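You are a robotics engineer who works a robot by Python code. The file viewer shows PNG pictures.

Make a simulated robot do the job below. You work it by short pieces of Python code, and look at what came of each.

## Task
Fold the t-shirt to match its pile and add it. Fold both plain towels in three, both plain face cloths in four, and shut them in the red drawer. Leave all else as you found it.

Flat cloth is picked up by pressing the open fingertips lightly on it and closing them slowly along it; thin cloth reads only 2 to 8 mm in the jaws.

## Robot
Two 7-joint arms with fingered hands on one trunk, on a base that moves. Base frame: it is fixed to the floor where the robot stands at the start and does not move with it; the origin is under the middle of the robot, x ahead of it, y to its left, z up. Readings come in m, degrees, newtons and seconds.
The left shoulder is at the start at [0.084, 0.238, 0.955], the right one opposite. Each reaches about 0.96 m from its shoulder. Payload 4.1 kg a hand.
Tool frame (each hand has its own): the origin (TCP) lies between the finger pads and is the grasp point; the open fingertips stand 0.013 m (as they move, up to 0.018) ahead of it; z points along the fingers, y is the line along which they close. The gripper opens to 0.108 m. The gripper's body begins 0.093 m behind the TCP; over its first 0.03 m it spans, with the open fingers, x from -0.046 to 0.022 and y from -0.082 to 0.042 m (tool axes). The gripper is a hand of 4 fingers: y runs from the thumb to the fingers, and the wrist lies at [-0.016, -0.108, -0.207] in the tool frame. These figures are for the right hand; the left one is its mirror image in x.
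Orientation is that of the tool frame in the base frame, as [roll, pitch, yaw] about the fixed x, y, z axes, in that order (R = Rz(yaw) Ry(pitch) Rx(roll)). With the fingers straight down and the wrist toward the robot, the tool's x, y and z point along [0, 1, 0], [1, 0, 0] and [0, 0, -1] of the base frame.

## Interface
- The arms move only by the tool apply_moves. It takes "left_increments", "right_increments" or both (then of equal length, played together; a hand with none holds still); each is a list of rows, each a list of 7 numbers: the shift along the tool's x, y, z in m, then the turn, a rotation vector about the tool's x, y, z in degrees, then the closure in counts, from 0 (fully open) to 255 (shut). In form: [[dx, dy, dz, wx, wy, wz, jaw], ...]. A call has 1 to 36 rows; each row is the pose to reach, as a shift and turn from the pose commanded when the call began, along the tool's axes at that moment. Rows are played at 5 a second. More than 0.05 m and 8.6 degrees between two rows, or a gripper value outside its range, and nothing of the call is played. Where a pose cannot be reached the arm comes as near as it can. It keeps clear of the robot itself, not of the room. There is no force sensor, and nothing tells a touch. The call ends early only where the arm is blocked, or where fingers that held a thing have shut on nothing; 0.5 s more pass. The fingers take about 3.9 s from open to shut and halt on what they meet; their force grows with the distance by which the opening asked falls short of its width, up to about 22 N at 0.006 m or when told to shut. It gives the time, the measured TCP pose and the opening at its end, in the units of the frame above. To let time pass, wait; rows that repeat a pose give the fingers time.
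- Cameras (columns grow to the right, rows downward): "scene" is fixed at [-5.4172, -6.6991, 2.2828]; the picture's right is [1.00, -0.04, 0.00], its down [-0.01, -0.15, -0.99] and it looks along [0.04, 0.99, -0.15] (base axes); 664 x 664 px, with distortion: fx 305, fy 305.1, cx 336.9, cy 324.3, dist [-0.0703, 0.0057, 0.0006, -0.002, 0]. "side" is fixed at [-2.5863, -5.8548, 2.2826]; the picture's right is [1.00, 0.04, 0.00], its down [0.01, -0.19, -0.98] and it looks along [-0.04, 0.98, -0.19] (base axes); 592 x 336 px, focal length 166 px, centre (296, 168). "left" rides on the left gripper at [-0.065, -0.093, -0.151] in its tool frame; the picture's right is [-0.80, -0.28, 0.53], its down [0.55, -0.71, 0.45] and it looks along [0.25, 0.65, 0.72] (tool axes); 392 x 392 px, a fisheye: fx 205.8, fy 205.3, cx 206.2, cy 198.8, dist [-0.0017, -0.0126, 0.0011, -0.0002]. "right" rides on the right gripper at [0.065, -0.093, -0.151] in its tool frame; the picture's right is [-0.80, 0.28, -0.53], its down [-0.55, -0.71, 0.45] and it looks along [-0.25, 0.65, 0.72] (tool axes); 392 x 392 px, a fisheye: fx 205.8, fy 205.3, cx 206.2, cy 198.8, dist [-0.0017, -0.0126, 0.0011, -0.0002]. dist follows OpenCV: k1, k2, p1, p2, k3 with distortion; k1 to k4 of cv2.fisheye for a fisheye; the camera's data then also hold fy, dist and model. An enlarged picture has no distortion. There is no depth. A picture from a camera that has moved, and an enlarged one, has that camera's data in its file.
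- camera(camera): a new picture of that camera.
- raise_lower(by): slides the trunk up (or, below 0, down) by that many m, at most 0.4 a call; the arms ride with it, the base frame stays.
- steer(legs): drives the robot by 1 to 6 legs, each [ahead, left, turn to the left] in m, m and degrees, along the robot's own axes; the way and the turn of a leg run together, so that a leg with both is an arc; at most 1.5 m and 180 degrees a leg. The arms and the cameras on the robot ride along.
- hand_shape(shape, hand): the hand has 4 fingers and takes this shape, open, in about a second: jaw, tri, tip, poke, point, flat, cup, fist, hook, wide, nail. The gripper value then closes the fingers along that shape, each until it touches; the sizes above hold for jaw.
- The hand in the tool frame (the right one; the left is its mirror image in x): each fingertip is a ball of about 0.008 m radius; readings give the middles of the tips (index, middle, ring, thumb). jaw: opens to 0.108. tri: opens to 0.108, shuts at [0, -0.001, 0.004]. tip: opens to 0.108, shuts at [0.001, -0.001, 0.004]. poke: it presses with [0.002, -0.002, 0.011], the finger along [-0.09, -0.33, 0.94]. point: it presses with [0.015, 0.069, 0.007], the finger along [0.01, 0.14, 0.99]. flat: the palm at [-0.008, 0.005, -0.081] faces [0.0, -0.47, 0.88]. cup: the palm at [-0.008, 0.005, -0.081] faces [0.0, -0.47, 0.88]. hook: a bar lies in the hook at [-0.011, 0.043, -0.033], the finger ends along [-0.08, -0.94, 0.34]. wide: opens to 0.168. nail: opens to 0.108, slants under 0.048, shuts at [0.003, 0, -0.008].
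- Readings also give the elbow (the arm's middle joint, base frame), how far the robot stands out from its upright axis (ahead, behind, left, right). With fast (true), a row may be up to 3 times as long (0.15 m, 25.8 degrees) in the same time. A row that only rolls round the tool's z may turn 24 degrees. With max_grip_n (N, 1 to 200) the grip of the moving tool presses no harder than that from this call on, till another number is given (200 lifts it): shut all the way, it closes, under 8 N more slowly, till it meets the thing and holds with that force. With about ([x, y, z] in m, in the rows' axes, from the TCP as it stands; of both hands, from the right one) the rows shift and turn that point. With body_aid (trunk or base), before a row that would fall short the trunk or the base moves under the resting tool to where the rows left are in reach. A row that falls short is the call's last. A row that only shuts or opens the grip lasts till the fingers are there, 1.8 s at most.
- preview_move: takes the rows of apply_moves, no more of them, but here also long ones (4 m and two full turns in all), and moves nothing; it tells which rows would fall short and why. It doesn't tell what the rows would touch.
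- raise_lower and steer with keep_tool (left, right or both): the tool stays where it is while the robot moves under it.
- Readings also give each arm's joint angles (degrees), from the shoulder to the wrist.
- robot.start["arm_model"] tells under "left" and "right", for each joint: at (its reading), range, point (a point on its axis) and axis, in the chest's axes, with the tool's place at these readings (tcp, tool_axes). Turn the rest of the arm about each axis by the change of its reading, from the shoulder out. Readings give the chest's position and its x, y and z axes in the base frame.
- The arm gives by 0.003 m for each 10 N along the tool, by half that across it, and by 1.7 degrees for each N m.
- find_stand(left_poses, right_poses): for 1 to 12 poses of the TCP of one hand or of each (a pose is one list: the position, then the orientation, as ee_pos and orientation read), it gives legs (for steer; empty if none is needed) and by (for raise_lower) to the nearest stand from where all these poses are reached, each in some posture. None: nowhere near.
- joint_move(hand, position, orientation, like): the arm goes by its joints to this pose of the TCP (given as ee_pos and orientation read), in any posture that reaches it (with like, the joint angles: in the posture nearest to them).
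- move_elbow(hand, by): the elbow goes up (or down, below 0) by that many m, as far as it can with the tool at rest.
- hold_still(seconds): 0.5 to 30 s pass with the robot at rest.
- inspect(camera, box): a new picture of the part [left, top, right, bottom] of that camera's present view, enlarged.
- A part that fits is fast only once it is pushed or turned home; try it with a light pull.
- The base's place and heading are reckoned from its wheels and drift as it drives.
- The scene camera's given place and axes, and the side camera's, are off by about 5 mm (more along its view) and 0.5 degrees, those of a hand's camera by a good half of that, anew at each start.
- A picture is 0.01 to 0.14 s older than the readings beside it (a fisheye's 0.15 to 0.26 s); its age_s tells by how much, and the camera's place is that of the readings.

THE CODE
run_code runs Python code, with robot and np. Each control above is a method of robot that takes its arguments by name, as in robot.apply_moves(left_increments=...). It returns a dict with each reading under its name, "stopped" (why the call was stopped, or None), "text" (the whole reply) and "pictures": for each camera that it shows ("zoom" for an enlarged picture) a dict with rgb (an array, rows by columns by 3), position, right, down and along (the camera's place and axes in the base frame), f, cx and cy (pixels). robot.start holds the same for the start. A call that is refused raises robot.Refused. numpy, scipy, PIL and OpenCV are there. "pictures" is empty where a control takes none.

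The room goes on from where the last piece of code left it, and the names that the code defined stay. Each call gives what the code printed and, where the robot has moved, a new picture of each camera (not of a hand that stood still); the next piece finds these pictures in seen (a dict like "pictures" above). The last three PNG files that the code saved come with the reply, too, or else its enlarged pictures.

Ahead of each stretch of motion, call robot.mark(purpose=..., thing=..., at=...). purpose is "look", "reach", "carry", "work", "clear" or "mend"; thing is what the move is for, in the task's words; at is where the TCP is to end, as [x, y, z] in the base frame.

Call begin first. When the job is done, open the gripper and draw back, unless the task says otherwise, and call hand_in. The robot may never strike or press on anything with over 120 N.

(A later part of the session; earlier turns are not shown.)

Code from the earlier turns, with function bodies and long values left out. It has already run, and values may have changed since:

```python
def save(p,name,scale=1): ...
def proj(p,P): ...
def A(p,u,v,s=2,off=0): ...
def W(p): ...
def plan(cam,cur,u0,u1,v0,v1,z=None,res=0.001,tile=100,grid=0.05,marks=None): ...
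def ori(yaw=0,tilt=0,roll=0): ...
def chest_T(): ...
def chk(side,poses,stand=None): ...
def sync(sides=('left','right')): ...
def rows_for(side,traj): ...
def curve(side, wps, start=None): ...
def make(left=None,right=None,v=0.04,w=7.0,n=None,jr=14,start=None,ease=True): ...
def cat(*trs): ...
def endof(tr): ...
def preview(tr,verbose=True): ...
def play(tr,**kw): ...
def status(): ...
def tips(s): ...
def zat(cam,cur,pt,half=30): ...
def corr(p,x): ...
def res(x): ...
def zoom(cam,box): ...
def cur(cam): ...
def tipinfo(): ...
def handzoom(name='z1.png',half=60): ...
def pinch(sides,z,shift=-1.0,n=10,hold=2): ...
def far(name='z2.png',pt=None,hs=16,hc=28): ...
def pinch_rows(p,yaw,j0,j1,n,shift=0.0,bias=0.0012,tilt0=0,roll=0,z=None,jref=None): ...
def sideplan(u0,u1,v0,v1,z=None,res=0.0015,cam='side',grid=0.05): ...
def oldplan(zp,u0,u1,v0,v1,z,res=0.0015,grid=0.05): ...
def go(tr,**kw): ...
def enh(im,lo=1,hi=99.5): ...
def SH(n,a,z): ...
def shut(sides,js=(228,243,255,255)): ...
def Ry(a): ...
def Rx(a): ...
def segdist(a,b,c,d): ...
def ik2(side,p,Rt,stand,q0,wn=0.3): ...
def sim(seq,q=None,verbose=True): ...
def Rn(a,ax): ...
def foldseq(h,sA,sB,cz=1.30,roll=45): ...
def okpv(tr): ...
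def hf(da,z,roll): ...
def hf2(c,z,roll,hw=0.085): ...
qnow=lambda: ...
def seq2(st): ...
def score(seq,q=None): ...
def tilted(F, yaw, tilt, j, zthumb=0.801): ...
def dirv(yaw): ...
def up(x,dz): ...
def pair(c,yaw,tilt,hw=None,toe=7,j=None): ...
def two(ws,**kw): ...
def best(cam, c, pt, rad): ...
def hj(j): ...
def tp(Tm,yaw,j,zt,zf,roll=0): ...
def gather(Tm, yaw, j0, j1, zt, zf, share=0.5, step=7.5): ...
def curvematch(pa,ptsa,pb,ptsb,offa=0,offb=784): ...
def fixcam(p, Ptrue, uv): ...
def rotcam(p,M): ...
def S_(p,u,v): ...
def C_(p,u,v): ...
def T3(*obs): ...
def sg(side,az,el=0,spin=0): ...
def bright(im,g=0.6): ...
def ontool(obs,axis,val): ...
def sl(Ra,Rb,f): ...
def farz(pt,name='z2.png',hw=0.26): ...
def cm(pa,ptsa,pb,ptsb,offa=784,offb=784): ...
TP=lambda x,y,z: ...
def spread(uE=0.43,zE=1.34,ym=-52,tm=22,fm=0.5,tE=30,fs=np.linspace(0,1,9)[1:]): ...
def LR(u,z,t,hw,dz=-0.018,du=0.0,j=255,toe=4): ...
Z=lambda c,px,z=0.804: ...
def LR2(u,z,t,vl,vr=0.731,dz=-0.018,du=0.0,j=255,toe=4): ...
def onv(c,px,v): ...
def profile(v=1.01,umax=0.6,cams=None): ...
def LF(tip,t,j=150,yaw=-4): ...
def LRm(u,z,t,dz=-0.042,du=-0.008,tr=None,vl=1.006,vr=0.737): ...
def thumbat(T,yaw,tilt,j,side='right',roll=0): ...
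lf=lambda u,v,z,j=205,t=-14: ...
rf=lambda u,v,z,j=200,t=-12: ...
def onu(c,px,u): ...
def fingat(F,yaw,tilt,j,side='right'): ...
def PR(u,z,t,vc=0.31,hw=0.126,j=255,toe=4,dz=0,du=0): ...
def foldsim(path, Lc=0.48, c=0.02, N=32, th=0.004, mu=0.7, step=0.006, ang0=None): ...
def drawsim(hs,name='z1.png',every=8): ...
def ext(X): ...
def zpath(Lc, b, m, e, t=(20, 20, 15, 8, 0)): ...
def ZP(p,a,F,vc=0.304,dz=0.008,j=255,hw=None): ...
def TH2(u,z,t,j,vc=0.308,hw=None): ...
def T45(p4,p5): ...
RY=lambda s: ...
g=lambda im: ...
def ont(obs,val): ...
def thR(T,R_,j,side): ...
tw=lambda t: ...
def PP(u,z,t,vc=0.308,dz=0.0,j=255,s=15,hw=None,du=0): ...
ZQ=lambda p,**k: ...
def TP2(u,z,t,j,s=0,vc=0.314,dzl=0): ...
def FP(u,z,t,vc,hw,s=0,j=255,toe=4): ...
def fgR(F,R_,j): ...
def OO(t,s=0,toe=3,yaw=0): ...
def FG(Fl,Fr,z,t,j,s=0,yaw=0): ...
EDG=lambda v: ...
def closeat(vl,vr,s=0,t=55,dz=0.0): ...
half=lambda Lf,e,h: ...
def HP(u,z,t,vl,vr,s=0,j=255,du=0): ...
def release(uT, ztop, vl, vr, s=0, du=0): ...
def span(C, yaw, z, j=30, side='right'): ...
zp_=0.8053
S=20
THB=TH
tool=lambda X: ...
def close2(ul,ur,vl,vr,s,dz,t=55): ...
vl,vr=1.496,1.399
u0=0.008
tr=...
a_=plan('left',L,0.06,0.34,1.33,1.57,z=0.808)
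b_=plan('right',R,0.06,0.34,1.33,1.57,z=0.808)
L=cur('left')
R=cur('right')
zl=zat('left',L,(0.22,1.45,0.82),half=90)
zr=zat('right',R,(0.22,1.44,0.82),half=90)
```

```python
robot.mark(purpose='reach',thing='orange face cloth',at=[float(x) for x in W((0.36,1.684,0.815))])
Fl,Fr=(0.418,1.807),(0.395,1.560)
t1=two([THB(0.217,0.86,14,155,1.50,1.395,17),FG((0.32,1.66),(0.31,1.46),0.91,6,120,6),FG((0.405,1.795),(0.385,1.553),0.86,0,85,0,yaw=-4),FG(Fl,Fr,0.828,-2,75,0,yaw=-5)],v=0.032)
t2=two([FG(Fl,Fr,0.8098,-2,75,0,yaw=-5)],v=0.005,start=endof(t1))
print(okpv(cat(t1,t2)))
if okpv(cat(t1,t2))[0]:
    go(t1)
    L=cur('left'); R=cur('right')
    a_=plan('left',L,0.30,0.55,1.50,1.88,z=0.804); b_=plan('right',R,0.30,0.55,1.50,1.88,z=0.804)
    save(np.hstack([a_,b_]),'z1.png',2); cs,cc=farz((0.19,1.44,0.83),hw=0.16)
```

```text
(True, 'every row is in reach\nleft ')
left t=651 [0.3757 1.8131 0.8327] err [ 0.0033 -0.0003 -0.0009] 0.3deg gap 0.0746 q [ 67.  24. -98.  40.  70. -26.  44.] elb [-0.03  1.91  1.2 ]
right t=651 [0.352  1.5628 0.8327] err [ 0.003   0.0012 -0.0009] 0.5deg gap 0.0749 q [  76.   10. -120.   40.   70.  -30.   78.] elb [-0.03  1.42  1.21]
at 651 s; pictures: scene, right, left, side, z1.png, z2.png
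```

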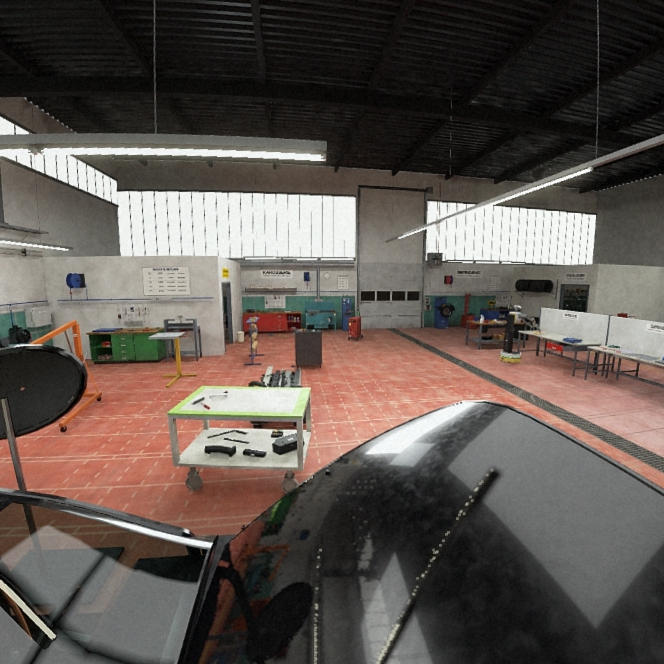

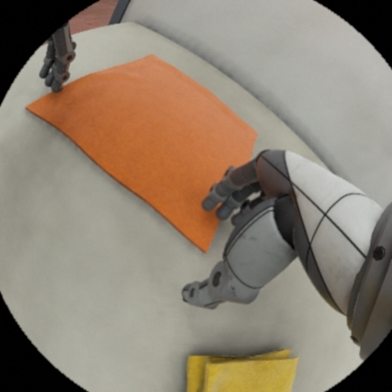

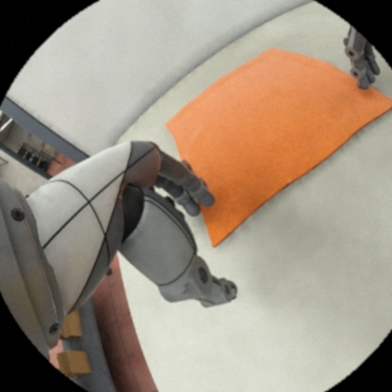

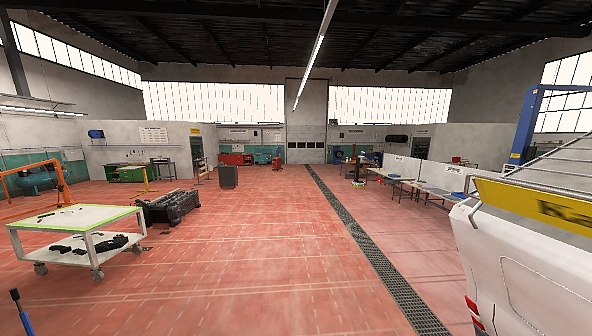

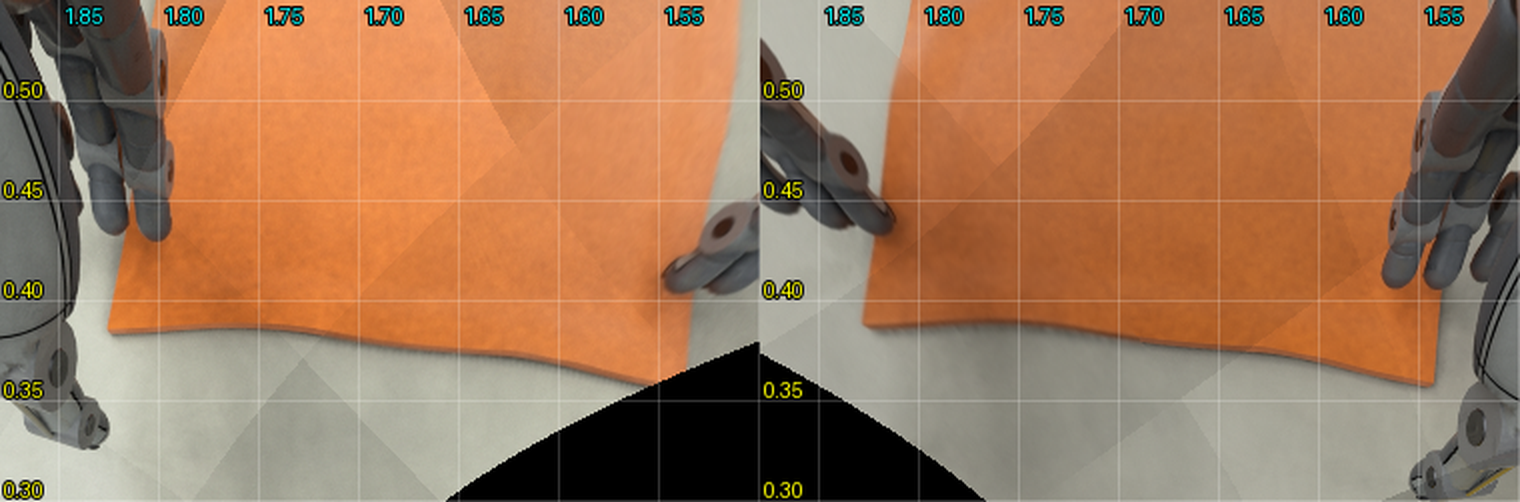

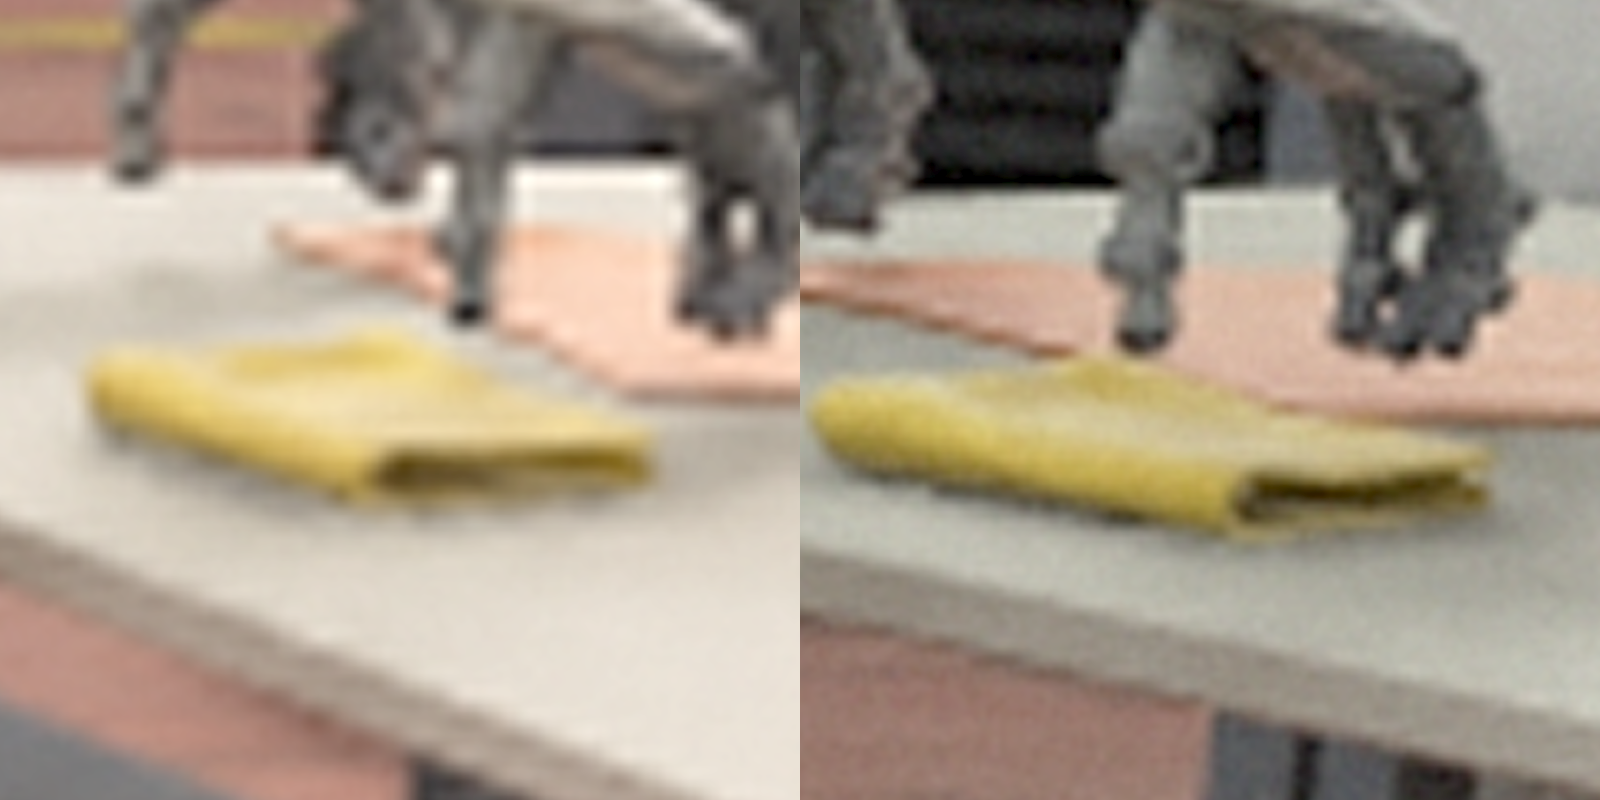

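```python
robot.mark(purpose='work',thing='orange face cloth',at=[float(x) for x in W((0.01,1.737,0.792))])
vl,vr=1.860,1.614
t2=two([FG((0.413,1.803),(0.390,1.558),0.8105,-2,75,0,yaw=-5)],v=0.005)
t3=two([FG((0.335,1.843),(0.324,1.597),0.8103,-2,75,0,yaw=-2),FG((0.22,1.858),(0.219,1.612),0.8100,-2,75),FG((0.104,vl),(0.102,vr),0.8099,-2,75),FG((0.076,vl),(0.074,vr),0.8099,20,95),FG((0.051,vl),(0.049,vr),0.8098,41,136),FG((0.030,vl),(0.028,vr),0.8097,54,165)],v=0.018,w=4,jr=10,start=endof(t2))
go(cat(t2,t3)); tipinfo()
L=cur('left'); R=cur('right')
zl=zat('left',L,(0.01,1.60,0.803),half=25); zr=zat('right',R,(0.01,1.875,0.803),half=25)
save(bright(np.hstack([zl['rgb'],zr['rgb']]),0.7),'z1.png',2)
for zz,pts in ((zl,[(0.0,1.596,0.804),(0.02,1.596,0.804)]),(zr,[(0.0,1.879,0.804),(0.02,1.879,0.804)])): print([proj(zz,W(p))[0]*2 for p in pts])
```

```text
left t=661 [0.0112 1.8606 0.7901] err [ 0.0003 -0.0004 -0.0001] 0.3deg gap 0.0387 q [ 15.  47. -85.  84. -80. -76. 142.] elb [-0.3   2.12  1.05]
right t=661 [0.009  1.6134 0.7905] err [0.0001 0.0004 0.0003] 0.1deg gap 0.0393 q [  39.   16. -118.   77.  -48. -101.  134.] elb [-0.17  1.32  1.02]
left tips z [0.8031 0.8037 0.802  0.76  ] tool [ 0.0298  0.0053  0.0301  0.0048  0.025   0.0009 -0.0247  0.0036]
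right tips z [0.8022 0.8023 0.8049 0.7587] tool [ 0.0279  0.0048  0.028   0.0048  0.0273 -0.0006 -0.0273  0.003 ]
[array([575.5665, 547.8521]), array([477.6205, 612.8154])]
[array([231.8887, 583.6622]), array([325.0237, 642.0387])]
at 661 s; pictures: scene, right, left, side, z1.png
```

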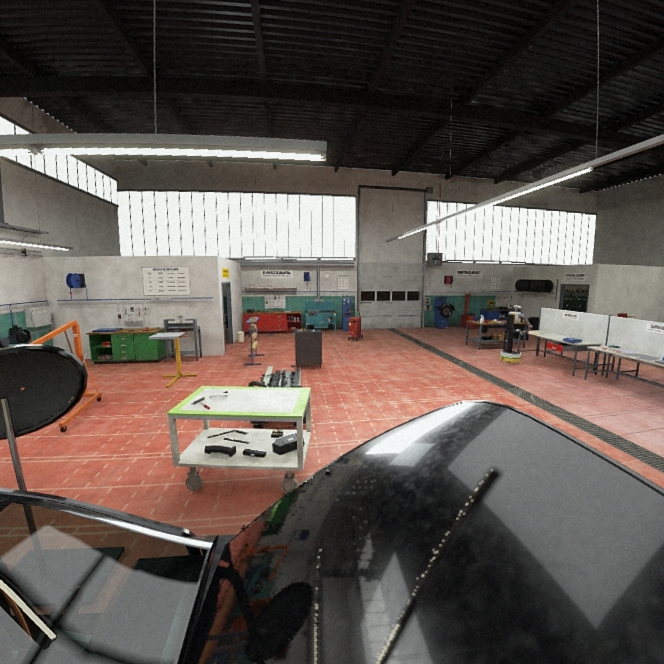

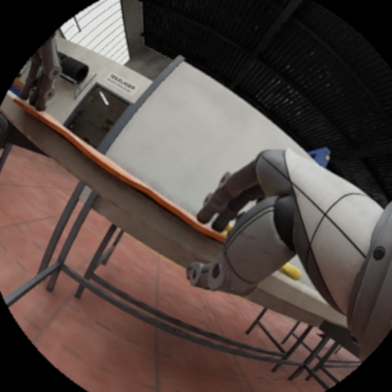

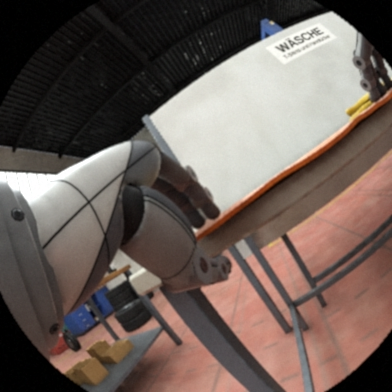

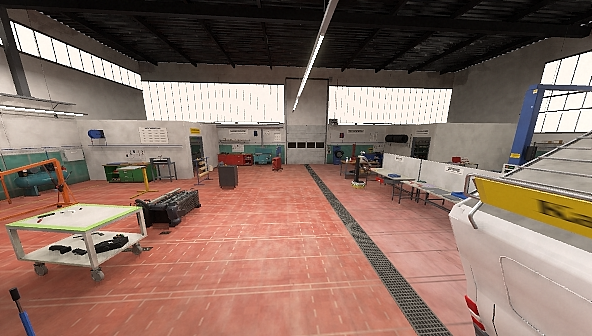

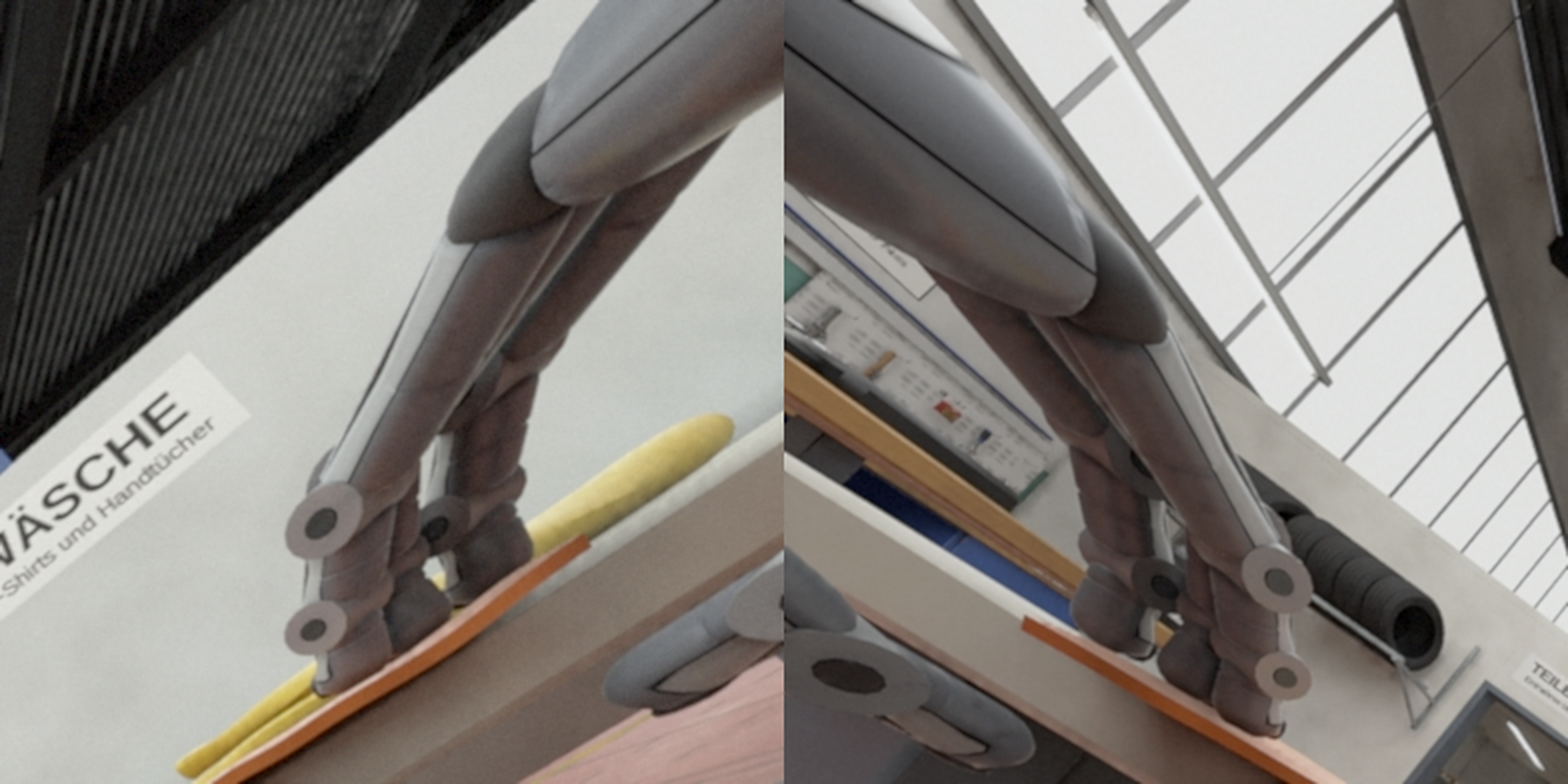

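```python
go(closeat(vl,vr),max_grip_n=8); tipinfo(); handzoom('z0.png',half=60)
robot.mark(purpose='work',thing='orange face cloth',at=[float(x) for x in W((0.26,1.737,0.83))])
u0=0.015
tr=two([HP(u0+x,0.80+z,t,vl,vr) for x,z,t in [(0.008,0.045,49),(0.05,0.088,37),(0.127,0.11,21),(0.182,0.088,9),(0.212,0.06,2)]],v=0.02,w=5)
go(tr)
L=cur('left'); R=cur('right')
a_=plan('left',L,0.08,0.38,1.55,1.93,z=0.804); b_=plan('right',R,0.08,0.38,1.55,1.93,z=0.804)
save(np.hstack([a_,b_]),'z1.png',2)
```

```text
left t=664 [0.0152 1.858  0.8116] err [-0.0002 -0.0024 -0.0001] 0.1deg gap 0.0 q [ 16.  49. -84.  87. -80. -76. 140.] elb [-0.3   2.12  1.06]
right t=664 [0.0139 1.6121 0.8113] err [ 0.0004 -0.0014 -0.0004] 0.3deg gap 0.0 q [  37.   19. -113.   80.  -53.  -99.  130.] elb [-0.18  1.31  1.02]
left tips z [0.8033 0.8035 0.8032 0.7917] tool [ 0.003   0.0048  0.0039  0.0058  0.0001  0.001  -0.0118  0.0039]
right tips z [0.8039 0.8058 0.8044 0.7934] tool [ 0.0037  0.0043  0.0068  0.0053  0.0011 -0.0005 -0.0092  0.0042]
left t=668 [0.2277 1.8574 0.8602] err [ 0.0007 -0.0026  0.0002] 0.3deg gap 0.0 q [ 55.  52. -88.  92.  21. -45.  86.] elb [-0.11  2.1   1.21]
right t=668 [0.2277 1.6127 0.8604] err [ 0.0007 -0.0013  0.0004] 0.4deg gap 0.0 q [ 62.  25. -90.  82.  23. -60.  92.] elb [-0.05  1.31  1.17]
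at 668 s; pictures: scene, right, left, side, z0.png, z1.png
```

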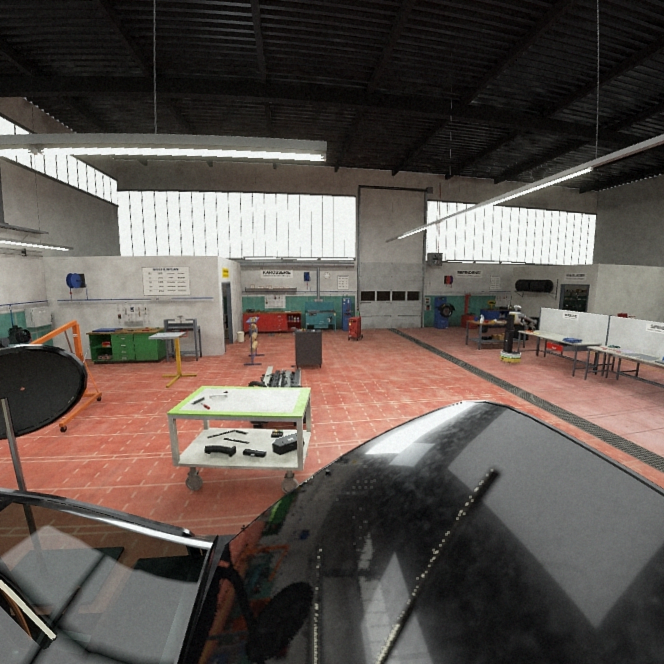

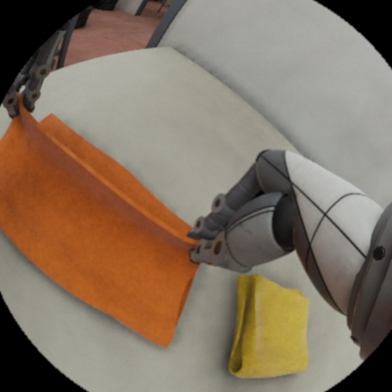

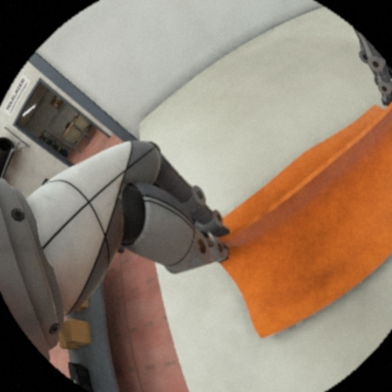

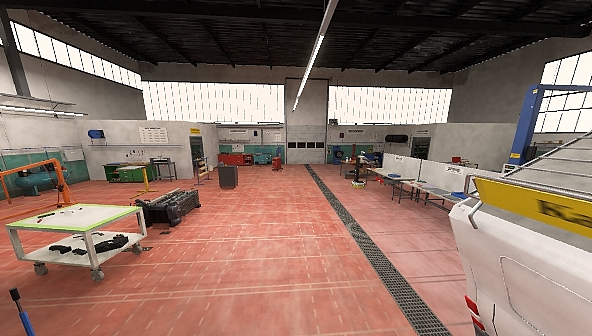

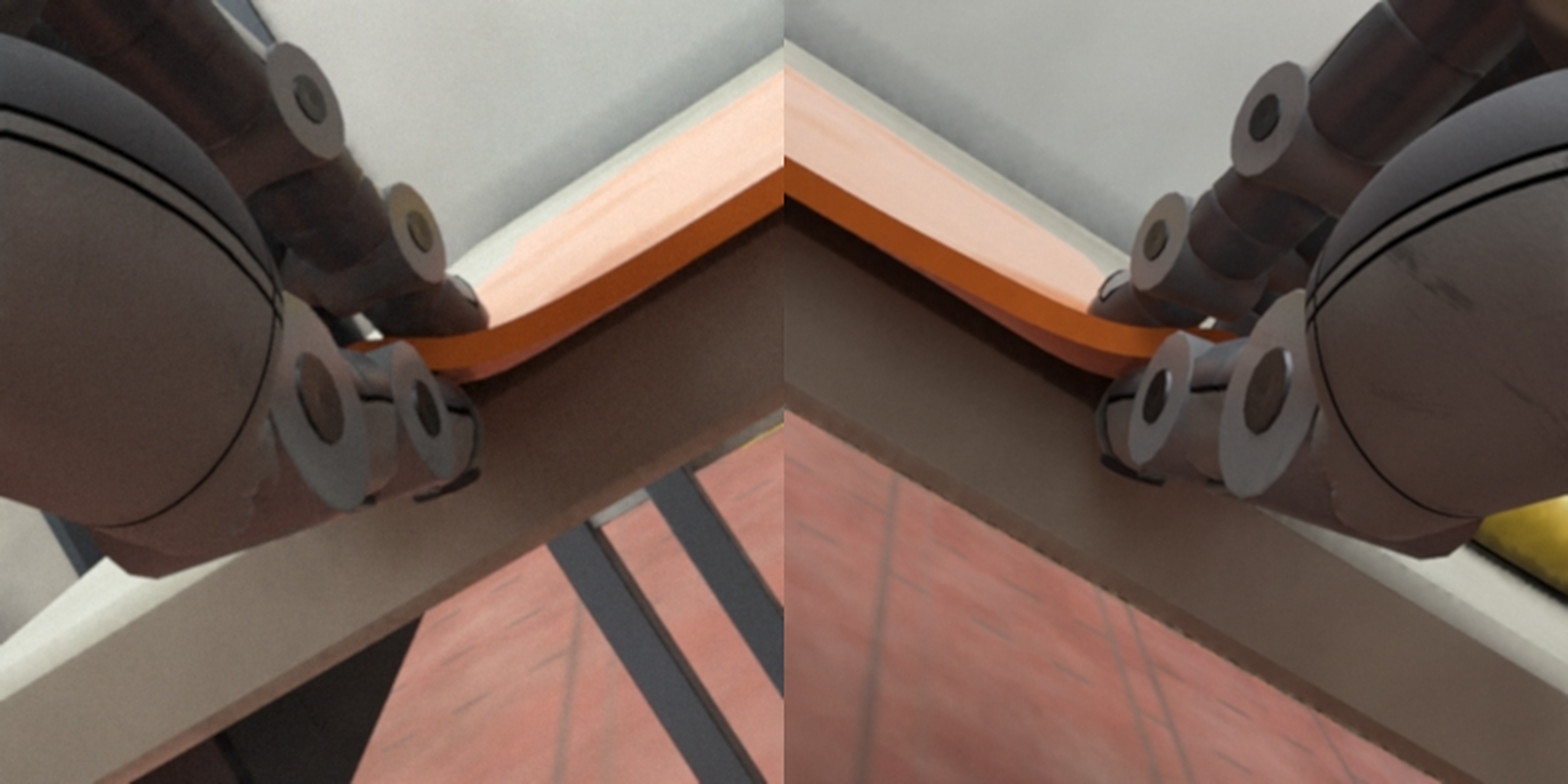

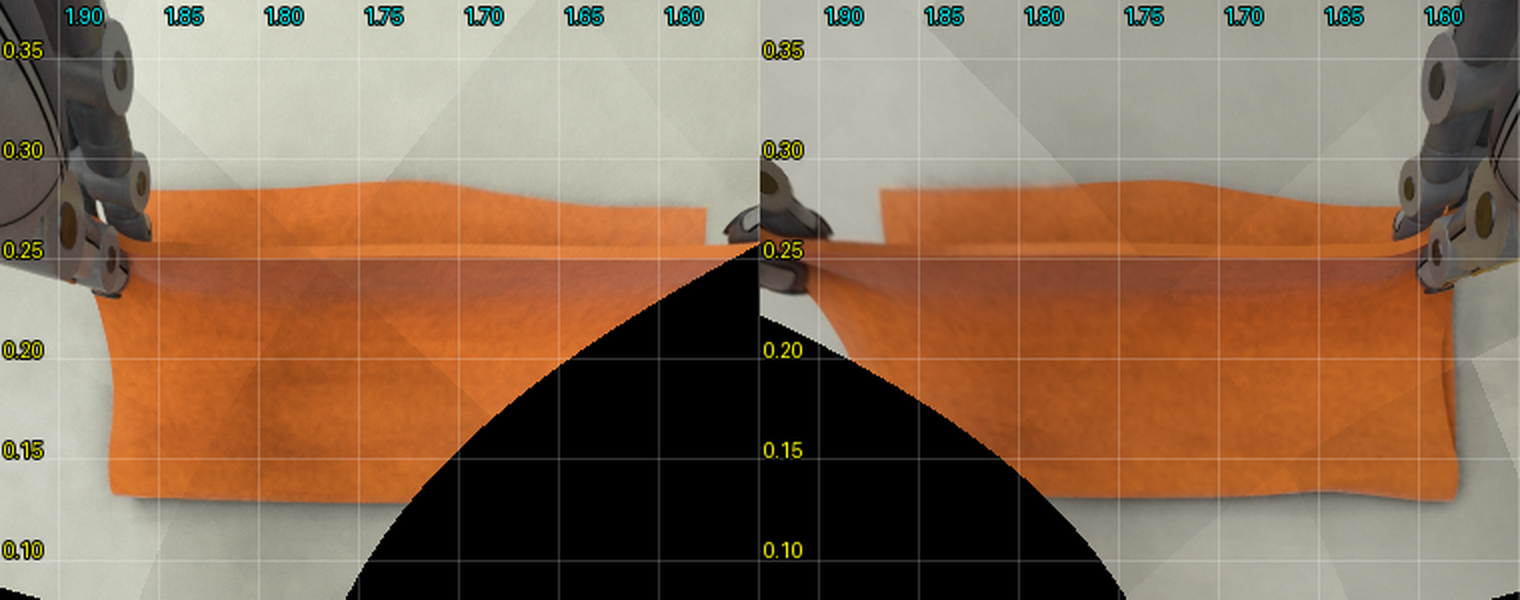

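```python
vl,vr=1.849,1.602
go(release(0.257,0.808,vl,vr,0,du=0.009)); tipinfo(); handzoom(half=70)
```

```text
left t=672 [0.266  1.8423 0.8262] err [ 0.0003 -0.0027  0.0005] 0.3deg gap 0.0411 q [ 45.  44. -80.  79.  -3. -39.  96.] elb [-0.13  2.07  1.14]
right t=672 [0.2574 1.6051 0.8262] err [ 0.0007 -0.0009  0.0005] 0.3deg gap 0.0424 q [ 56.  22. -91.  71.   2. -53. 101.] elb [-0.08  1.32  1.13]
left tips z [0.8215 0.8218 0.8257 0.807 ] tool [ 0.0289  0.0042  0.0266  0.0032  0.0282 -0.0004 -0.0302  0.0037]
right tips z [0.8212 0.8217 0.8255 0.8075] tool [ 0.0281  0.0043  0.0277  0.0037  0.0273 -0.0004 -0.0306  0.003 ]
at 672 s; pictures: scene, right, left, side, z1.png
```

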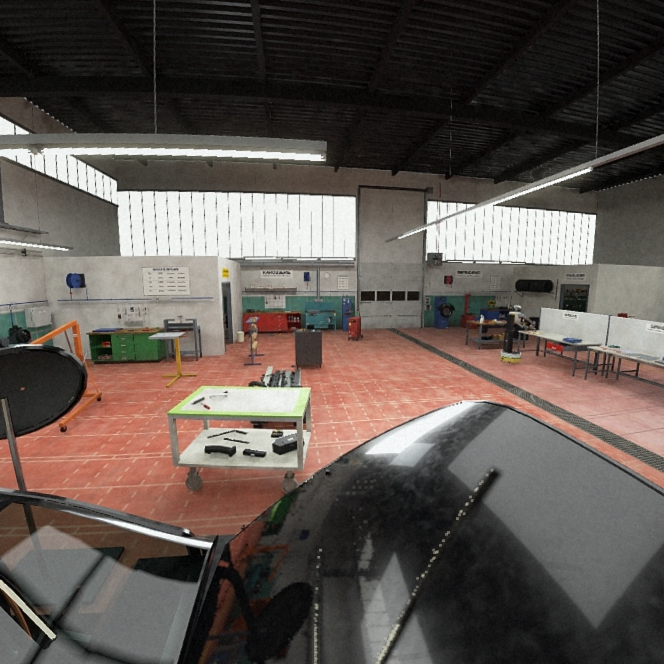

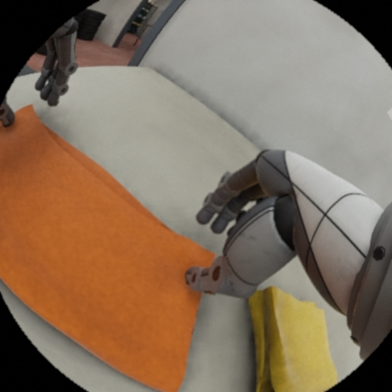

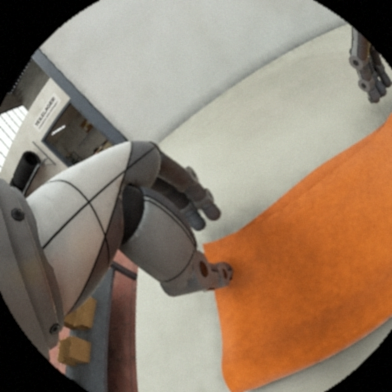

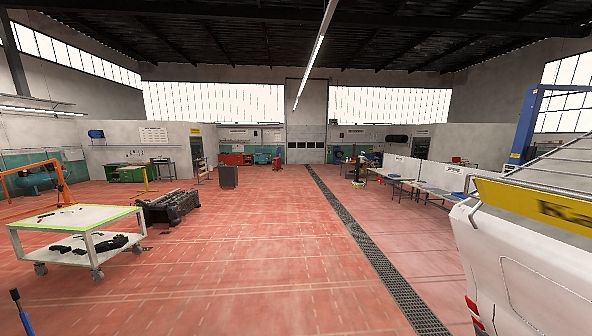

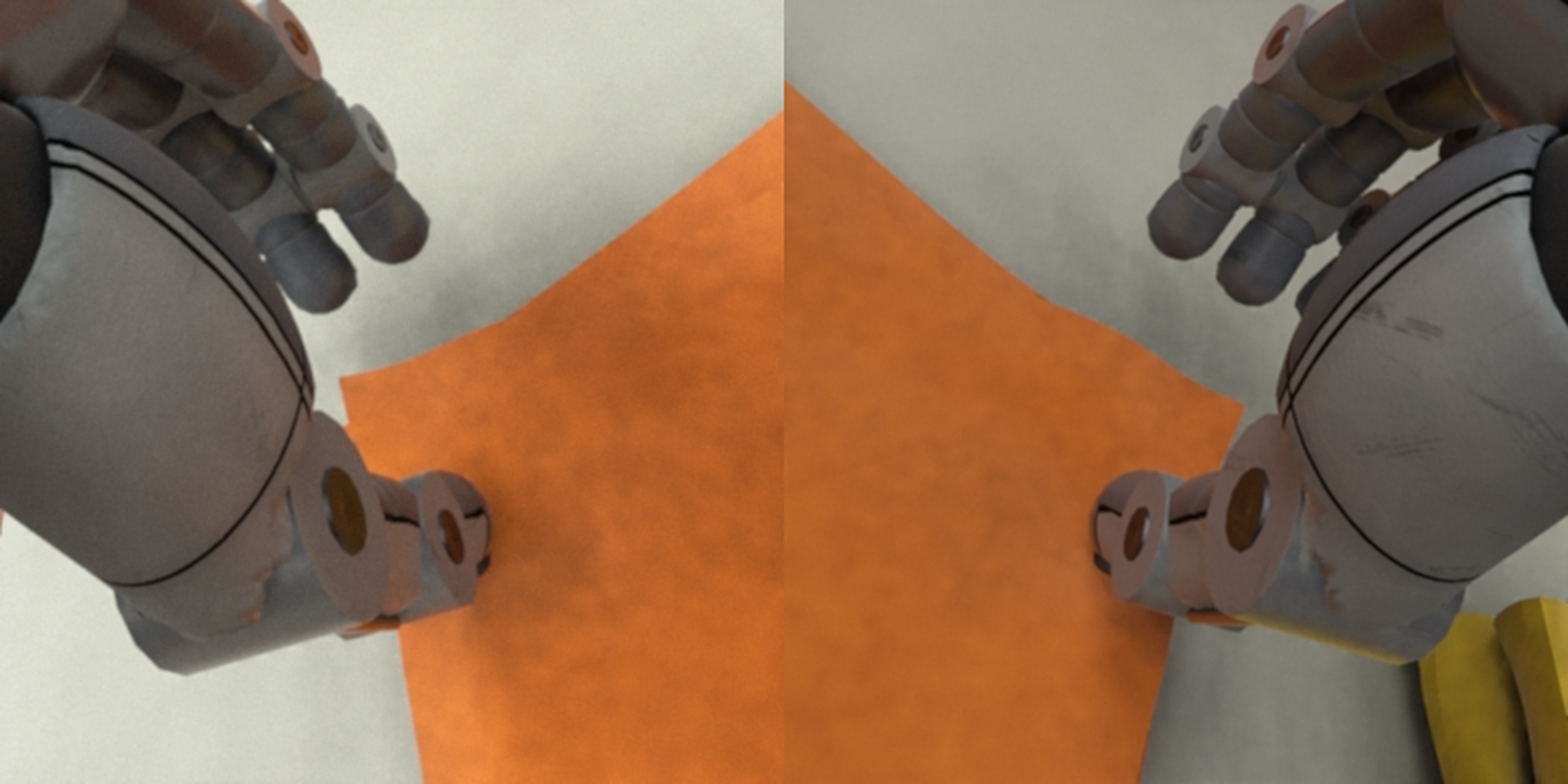

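```python
robot.mark(purpose='work',thing='orange face cloth',at=[float(x) for x in W((0.135,1.70,0.817))])
C=(0.210,1.724)
Rw=[((0.245,1.59,0.87),ori(5,15),155),((0.19,1.52,0.93),ori(12,20),150),((0.15,1.485,0.95),ori(18,25),150)]
Lw=[((0.26,1.837,0.86),ori(-12,12),140),((0.232,1.768,0.865),ori(-50,6),75),span(C,-78,0.825,j=20)]
t1=make(left=Lw,right=Rw,v=0.03,w=7)
t0=make(left=[span(C,-78,zp_,j=20)],right=[((0.145,1.485,0.95),None,150)],v=0.006,start=endof(t1))
Lw=[span((0.203,1.728),-55,zp_,j=18),span((0.19,1.72),-18,zp_,j=14),span((0.168,1.708),10,zp_,j=10),span((0.128,1.705),12,zp_,j=6)]
Rw=[((0.11,1.475,0.95),ori(18,25),150),((0.07,1.46,0.945),ori(16,26),150),((0.04,1.45,0.94),ori(15,28),150),((0.03,1.445,0.935),ori(14,28),150)]
t2=make(left=Lw,right=Rw,v=0.012,w=4.5,start=endof(t0))
go(cat(cat(t1,t0),t2)); tipinfo()
L=cur('left'); R=cur('right')
a_=plan('left',L,-0.04,0.32,1.58,1.83,z=0.808); b_=plan('right',R,-0.04,0.32,1.33,1.83,z=0.808)
save(np.hstack([a_,b_]),'z1.png',2)
```

```text
left t=683 [0.1284 1.7016 0.8175] err [ 0.0005 -0.0034  0.0009] 0.4deg gap 0.1037 q [ 56.  34. -97.  99.  17. -74. 115.] elb [-0.07  2.    1.16]
right t=683 [0.0302 1.4428 0.9347] err [ 0.0002 -0.0022 -0.0003] 0.3deg gap 0.0432 q [ 36.  62. -91. 125. -36. -61. 107.] elb [-0.23  1.07  1.18]
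left tips z [0.8064 0.8063 0.8097 0.8058] tool [ 0.0611  0.004   0.0614  0.0042  0.0609  0.0008 -0.0613  0.0027]
right tips z [0.9375 0.9361 0.9407 0.9102] tool [ 0.0297  0.0036  0.0283  0.0043  0.0301  0.     -0.0296  0.0029]
at 683 s; pictures: scene, right, left, side, z1.png
```

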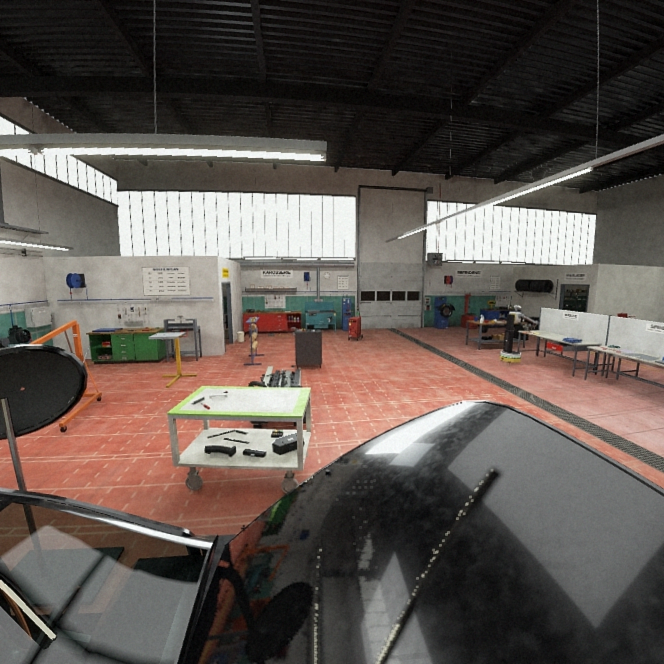

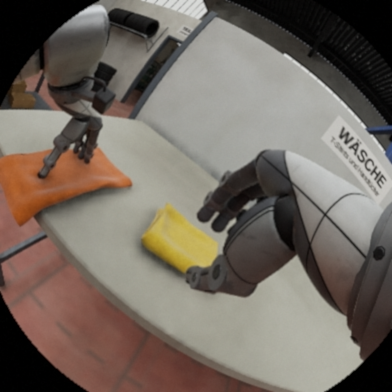

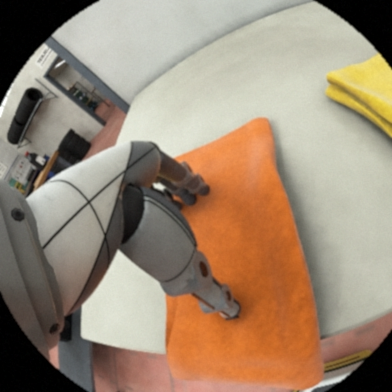

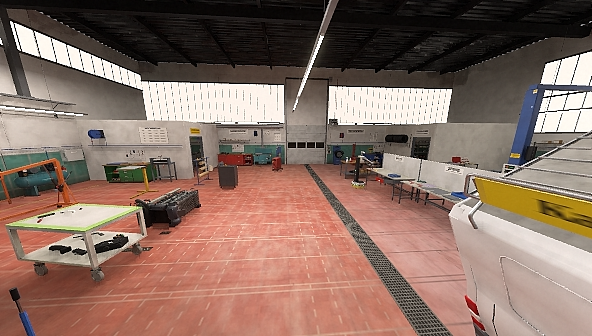

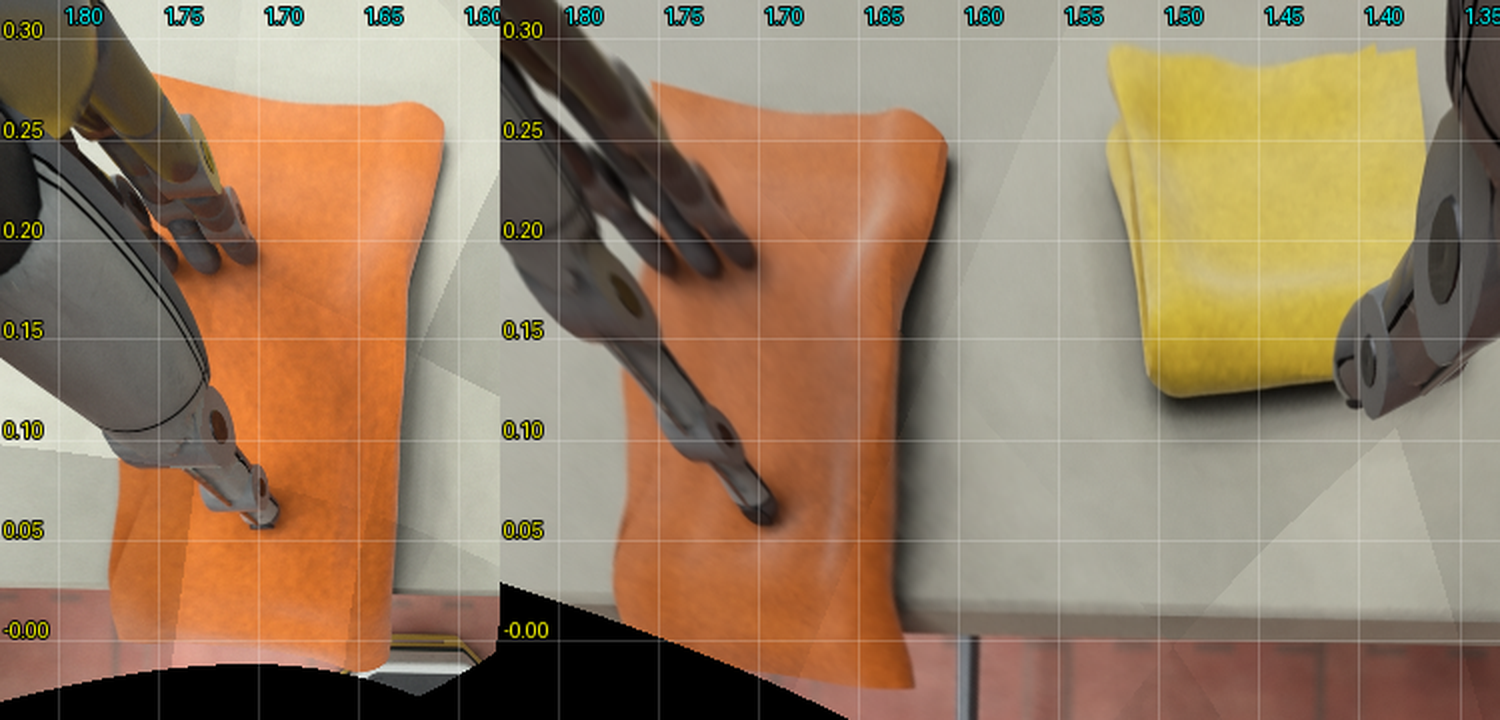

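```python
robot.mark(purpose='reach',thing='orange face cloth',at=[float(x) for x in W((0.005,1.703,0.81))])
vl,vr=1.751,1.655
pre=THB(-0.055,0.768,55,158,vl,vr,S)
Rw=[((0.01,1.47,0.92),ori(12,32)@RY(5),155),((-0.025,1.555,0.885),OO(35,12)[1],158),((-0.04,1.64,0.84),OO(50,18)[1],158),pre[1]]
Lw=[span((0.126,1.706),11,0.835,j=20),((0.04,1.735,0.878),ori(2,18)@RY(-8),90),((-0.036,1.75,0.845),OO(45,17)[0],142),pre[0]]
tr=make(left=Lw,right=Rw,v=0.028,w=6)
go(tr)
L=cur('left'); R=cur('right')
zl=zat('left',L,(0.0,1.70,0.795),half=80); zr=zat('right',R,(0.0,1.70,0.795),half=80)
save(bright(np.hstack([zl['rgb'],zr['rgb']]),0.7),'z1.png',2)
```

```text
left t=687 [-0.0417  1.7468  0.7933] err [ 0.0001 -0.0021 -0.0002] 0.1deg gap 0.0413 q [  31.   40. -113.   84.  -77.  -88.  154.] elb [-0.21  2.07  1.06]
right t=687 [-0.0415  1.6554  0.7936] err [ 0.0003 -0.0018  0.0001] 0.3deg gap 0.0413 q [ 23.  22. -97.  77. -82. -76. 141.] elb [-0.26  1.27  0.99]
at 687 s; pictures: scene, right, left, side, z1.png
```

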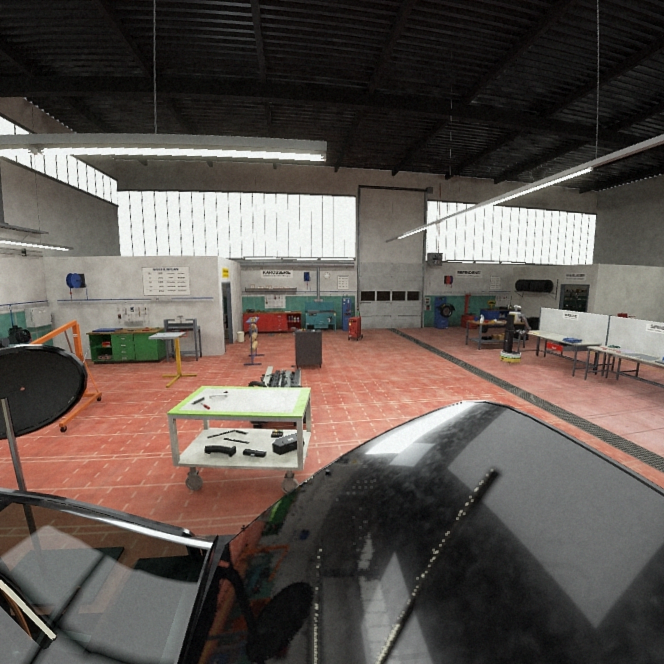

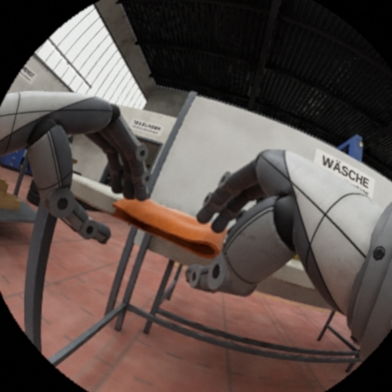

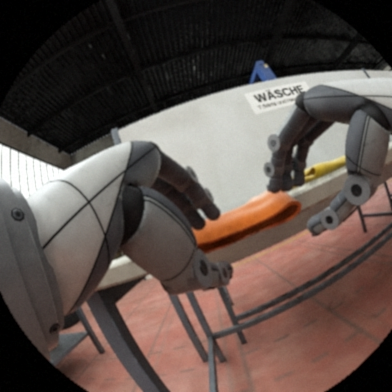

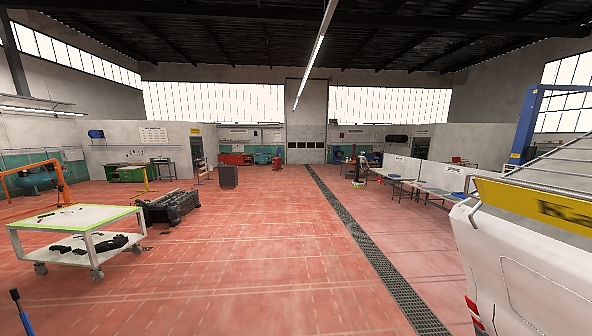

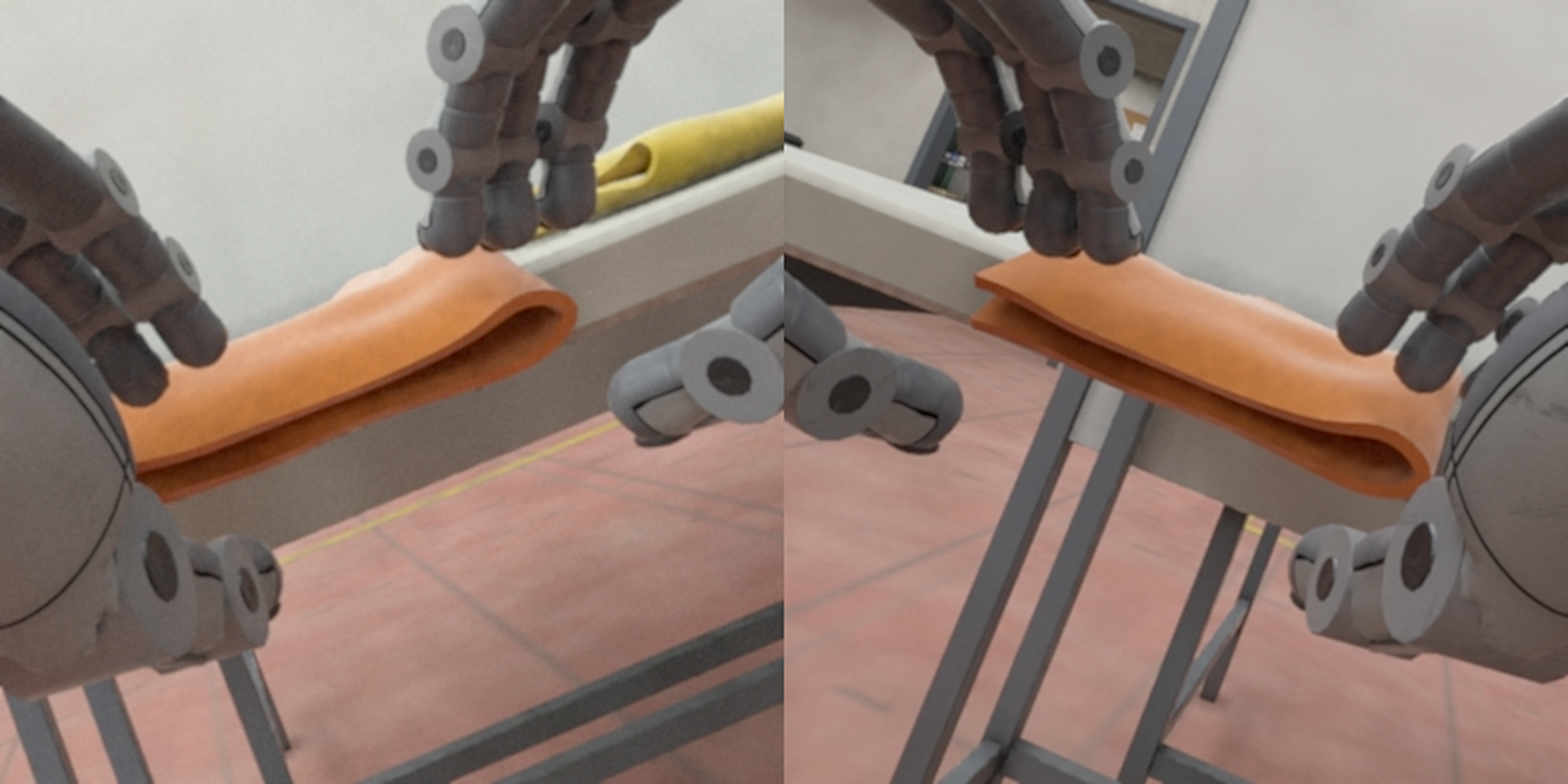

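```python
print('fold tip',T3(A(zl,573,315),A(zr,1428,470,off=784)),'loop top',T3(A(zl,525,293),A(zr,1370,428,off=784)),'loop bottom',T3(A(zl,530,362),A(zr,1385,497,off=784)))
for v in (1.765,1.772,1.78): print(onv(*A(zr,976,280,off=784),v),onv(*A(zr,973,322,off=784),v))
for u in (-0.015,-0.005,0.005): print(onu(*A(zl,165,500),u),onu(*A(zl,140,470),u))
print(tips('left'),tips('right'))
```

```text
fold tip (array([-0.006,  1.637,  0.785]), [0.0016, 0.0016]) loop top (array([-0.025,  1.655,  0.795]), [0.001, 0.001]) loop bottom (array([0.015, 1.644, 0.773]), [0.0002, 0.0002])
[-0.02   1.765  0.791] [-0.012  1.765  0.78 ]
[-0.006  1.772  0.79 ] [0.002 1.772 0.777]
[0.009 1.78  0.788] [0.018 1.78  0.775]
[-0.015  1.759  0.78 ] [-0.015  1.763  0.79 ]
[-0.005  1.76   0.779] [-0.005  1.763  0.789]
[0.005 1.76  0.778] [0.005 1.764 0.788]
[[-0.0253  1.737   0.8153]
 [-0.0192  1.7537  0.8131]
 [-0.016   1.7712  0.8115]
 [-0.055   1.7483  0.7676]] [[-0.0254  1.6665  0.8163]
 [-0.0187  1.6479  0.8128]
 [-0.0164  1.6311  0.8115]
 [-0.0552  1.6537  0.7677]]
at 687 s; pictures: none, as the robot has not moved
```

```python
vl,vr=1.752,1.658
t1=two([THB(-0.03,0.763,58,128,vl,vr,S),THB(0.002,0.762,60,110,vl,vr,S)],v=0.009,jr=11)
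t2=two([THB(0.003,0.777,57,148,vl,vr,S),THB(0.001,0.791,55,192,vl,vr,S),THB(-0.001,0.799,55,228,vl,vr,S),THB(-0.001,0.802,55,255,vl,vr,S)],v=0.005,jr=12,start=endof(t1),ease=False)
tr=cat(t1,t2); tr={s_:x+[x[-1]]*3 for s_,x in tr.items()}
go(tr,max_grip_n=8); tipinfo()
L=cur('left'); R=cur('right')
zl=zat('left',L,(0.0,1.705,0.81),half=75); zr=zat('right',R,(0.0,1.705,0.81),half=75)
save(bright(np.hstack([zl['rgb'],zr['rgb']]),0.7),'z1.png',2)
```

```text
left t=693 [0.0013 1.7505 0.8098] err [-0.     -0.0024 -0.0004] 0.4deg gap 0.0 q [  34.   41. -112.   84.  -75.  -85.  156.] elb [-0.19  2.07  1.07]
right t=693 [0.0018 1.6555 0.8106] err [ 0.0005 -0.0016  0.0004] 0.5deg gap 0.0 q [ 26.  23. -95.  77. -80. -72. 142.] elb [-0.24  1.27  1.  ]
left tips z [0.8062 0.8024 0.7978 0.7905] tool [ 0.0057  0.0043  0.0071  0.006   0.001  -0.0008 -0.0106  0.0049]
right tips z [0.8049 0.8026 0.7973 0.7898] tool [ 0.004   0.0051  0.0058  0.0052  0.0008  0.0007 -0.0129  0.004 ]
at 693 s; pictures: scene, right, left, side, z1.png
```

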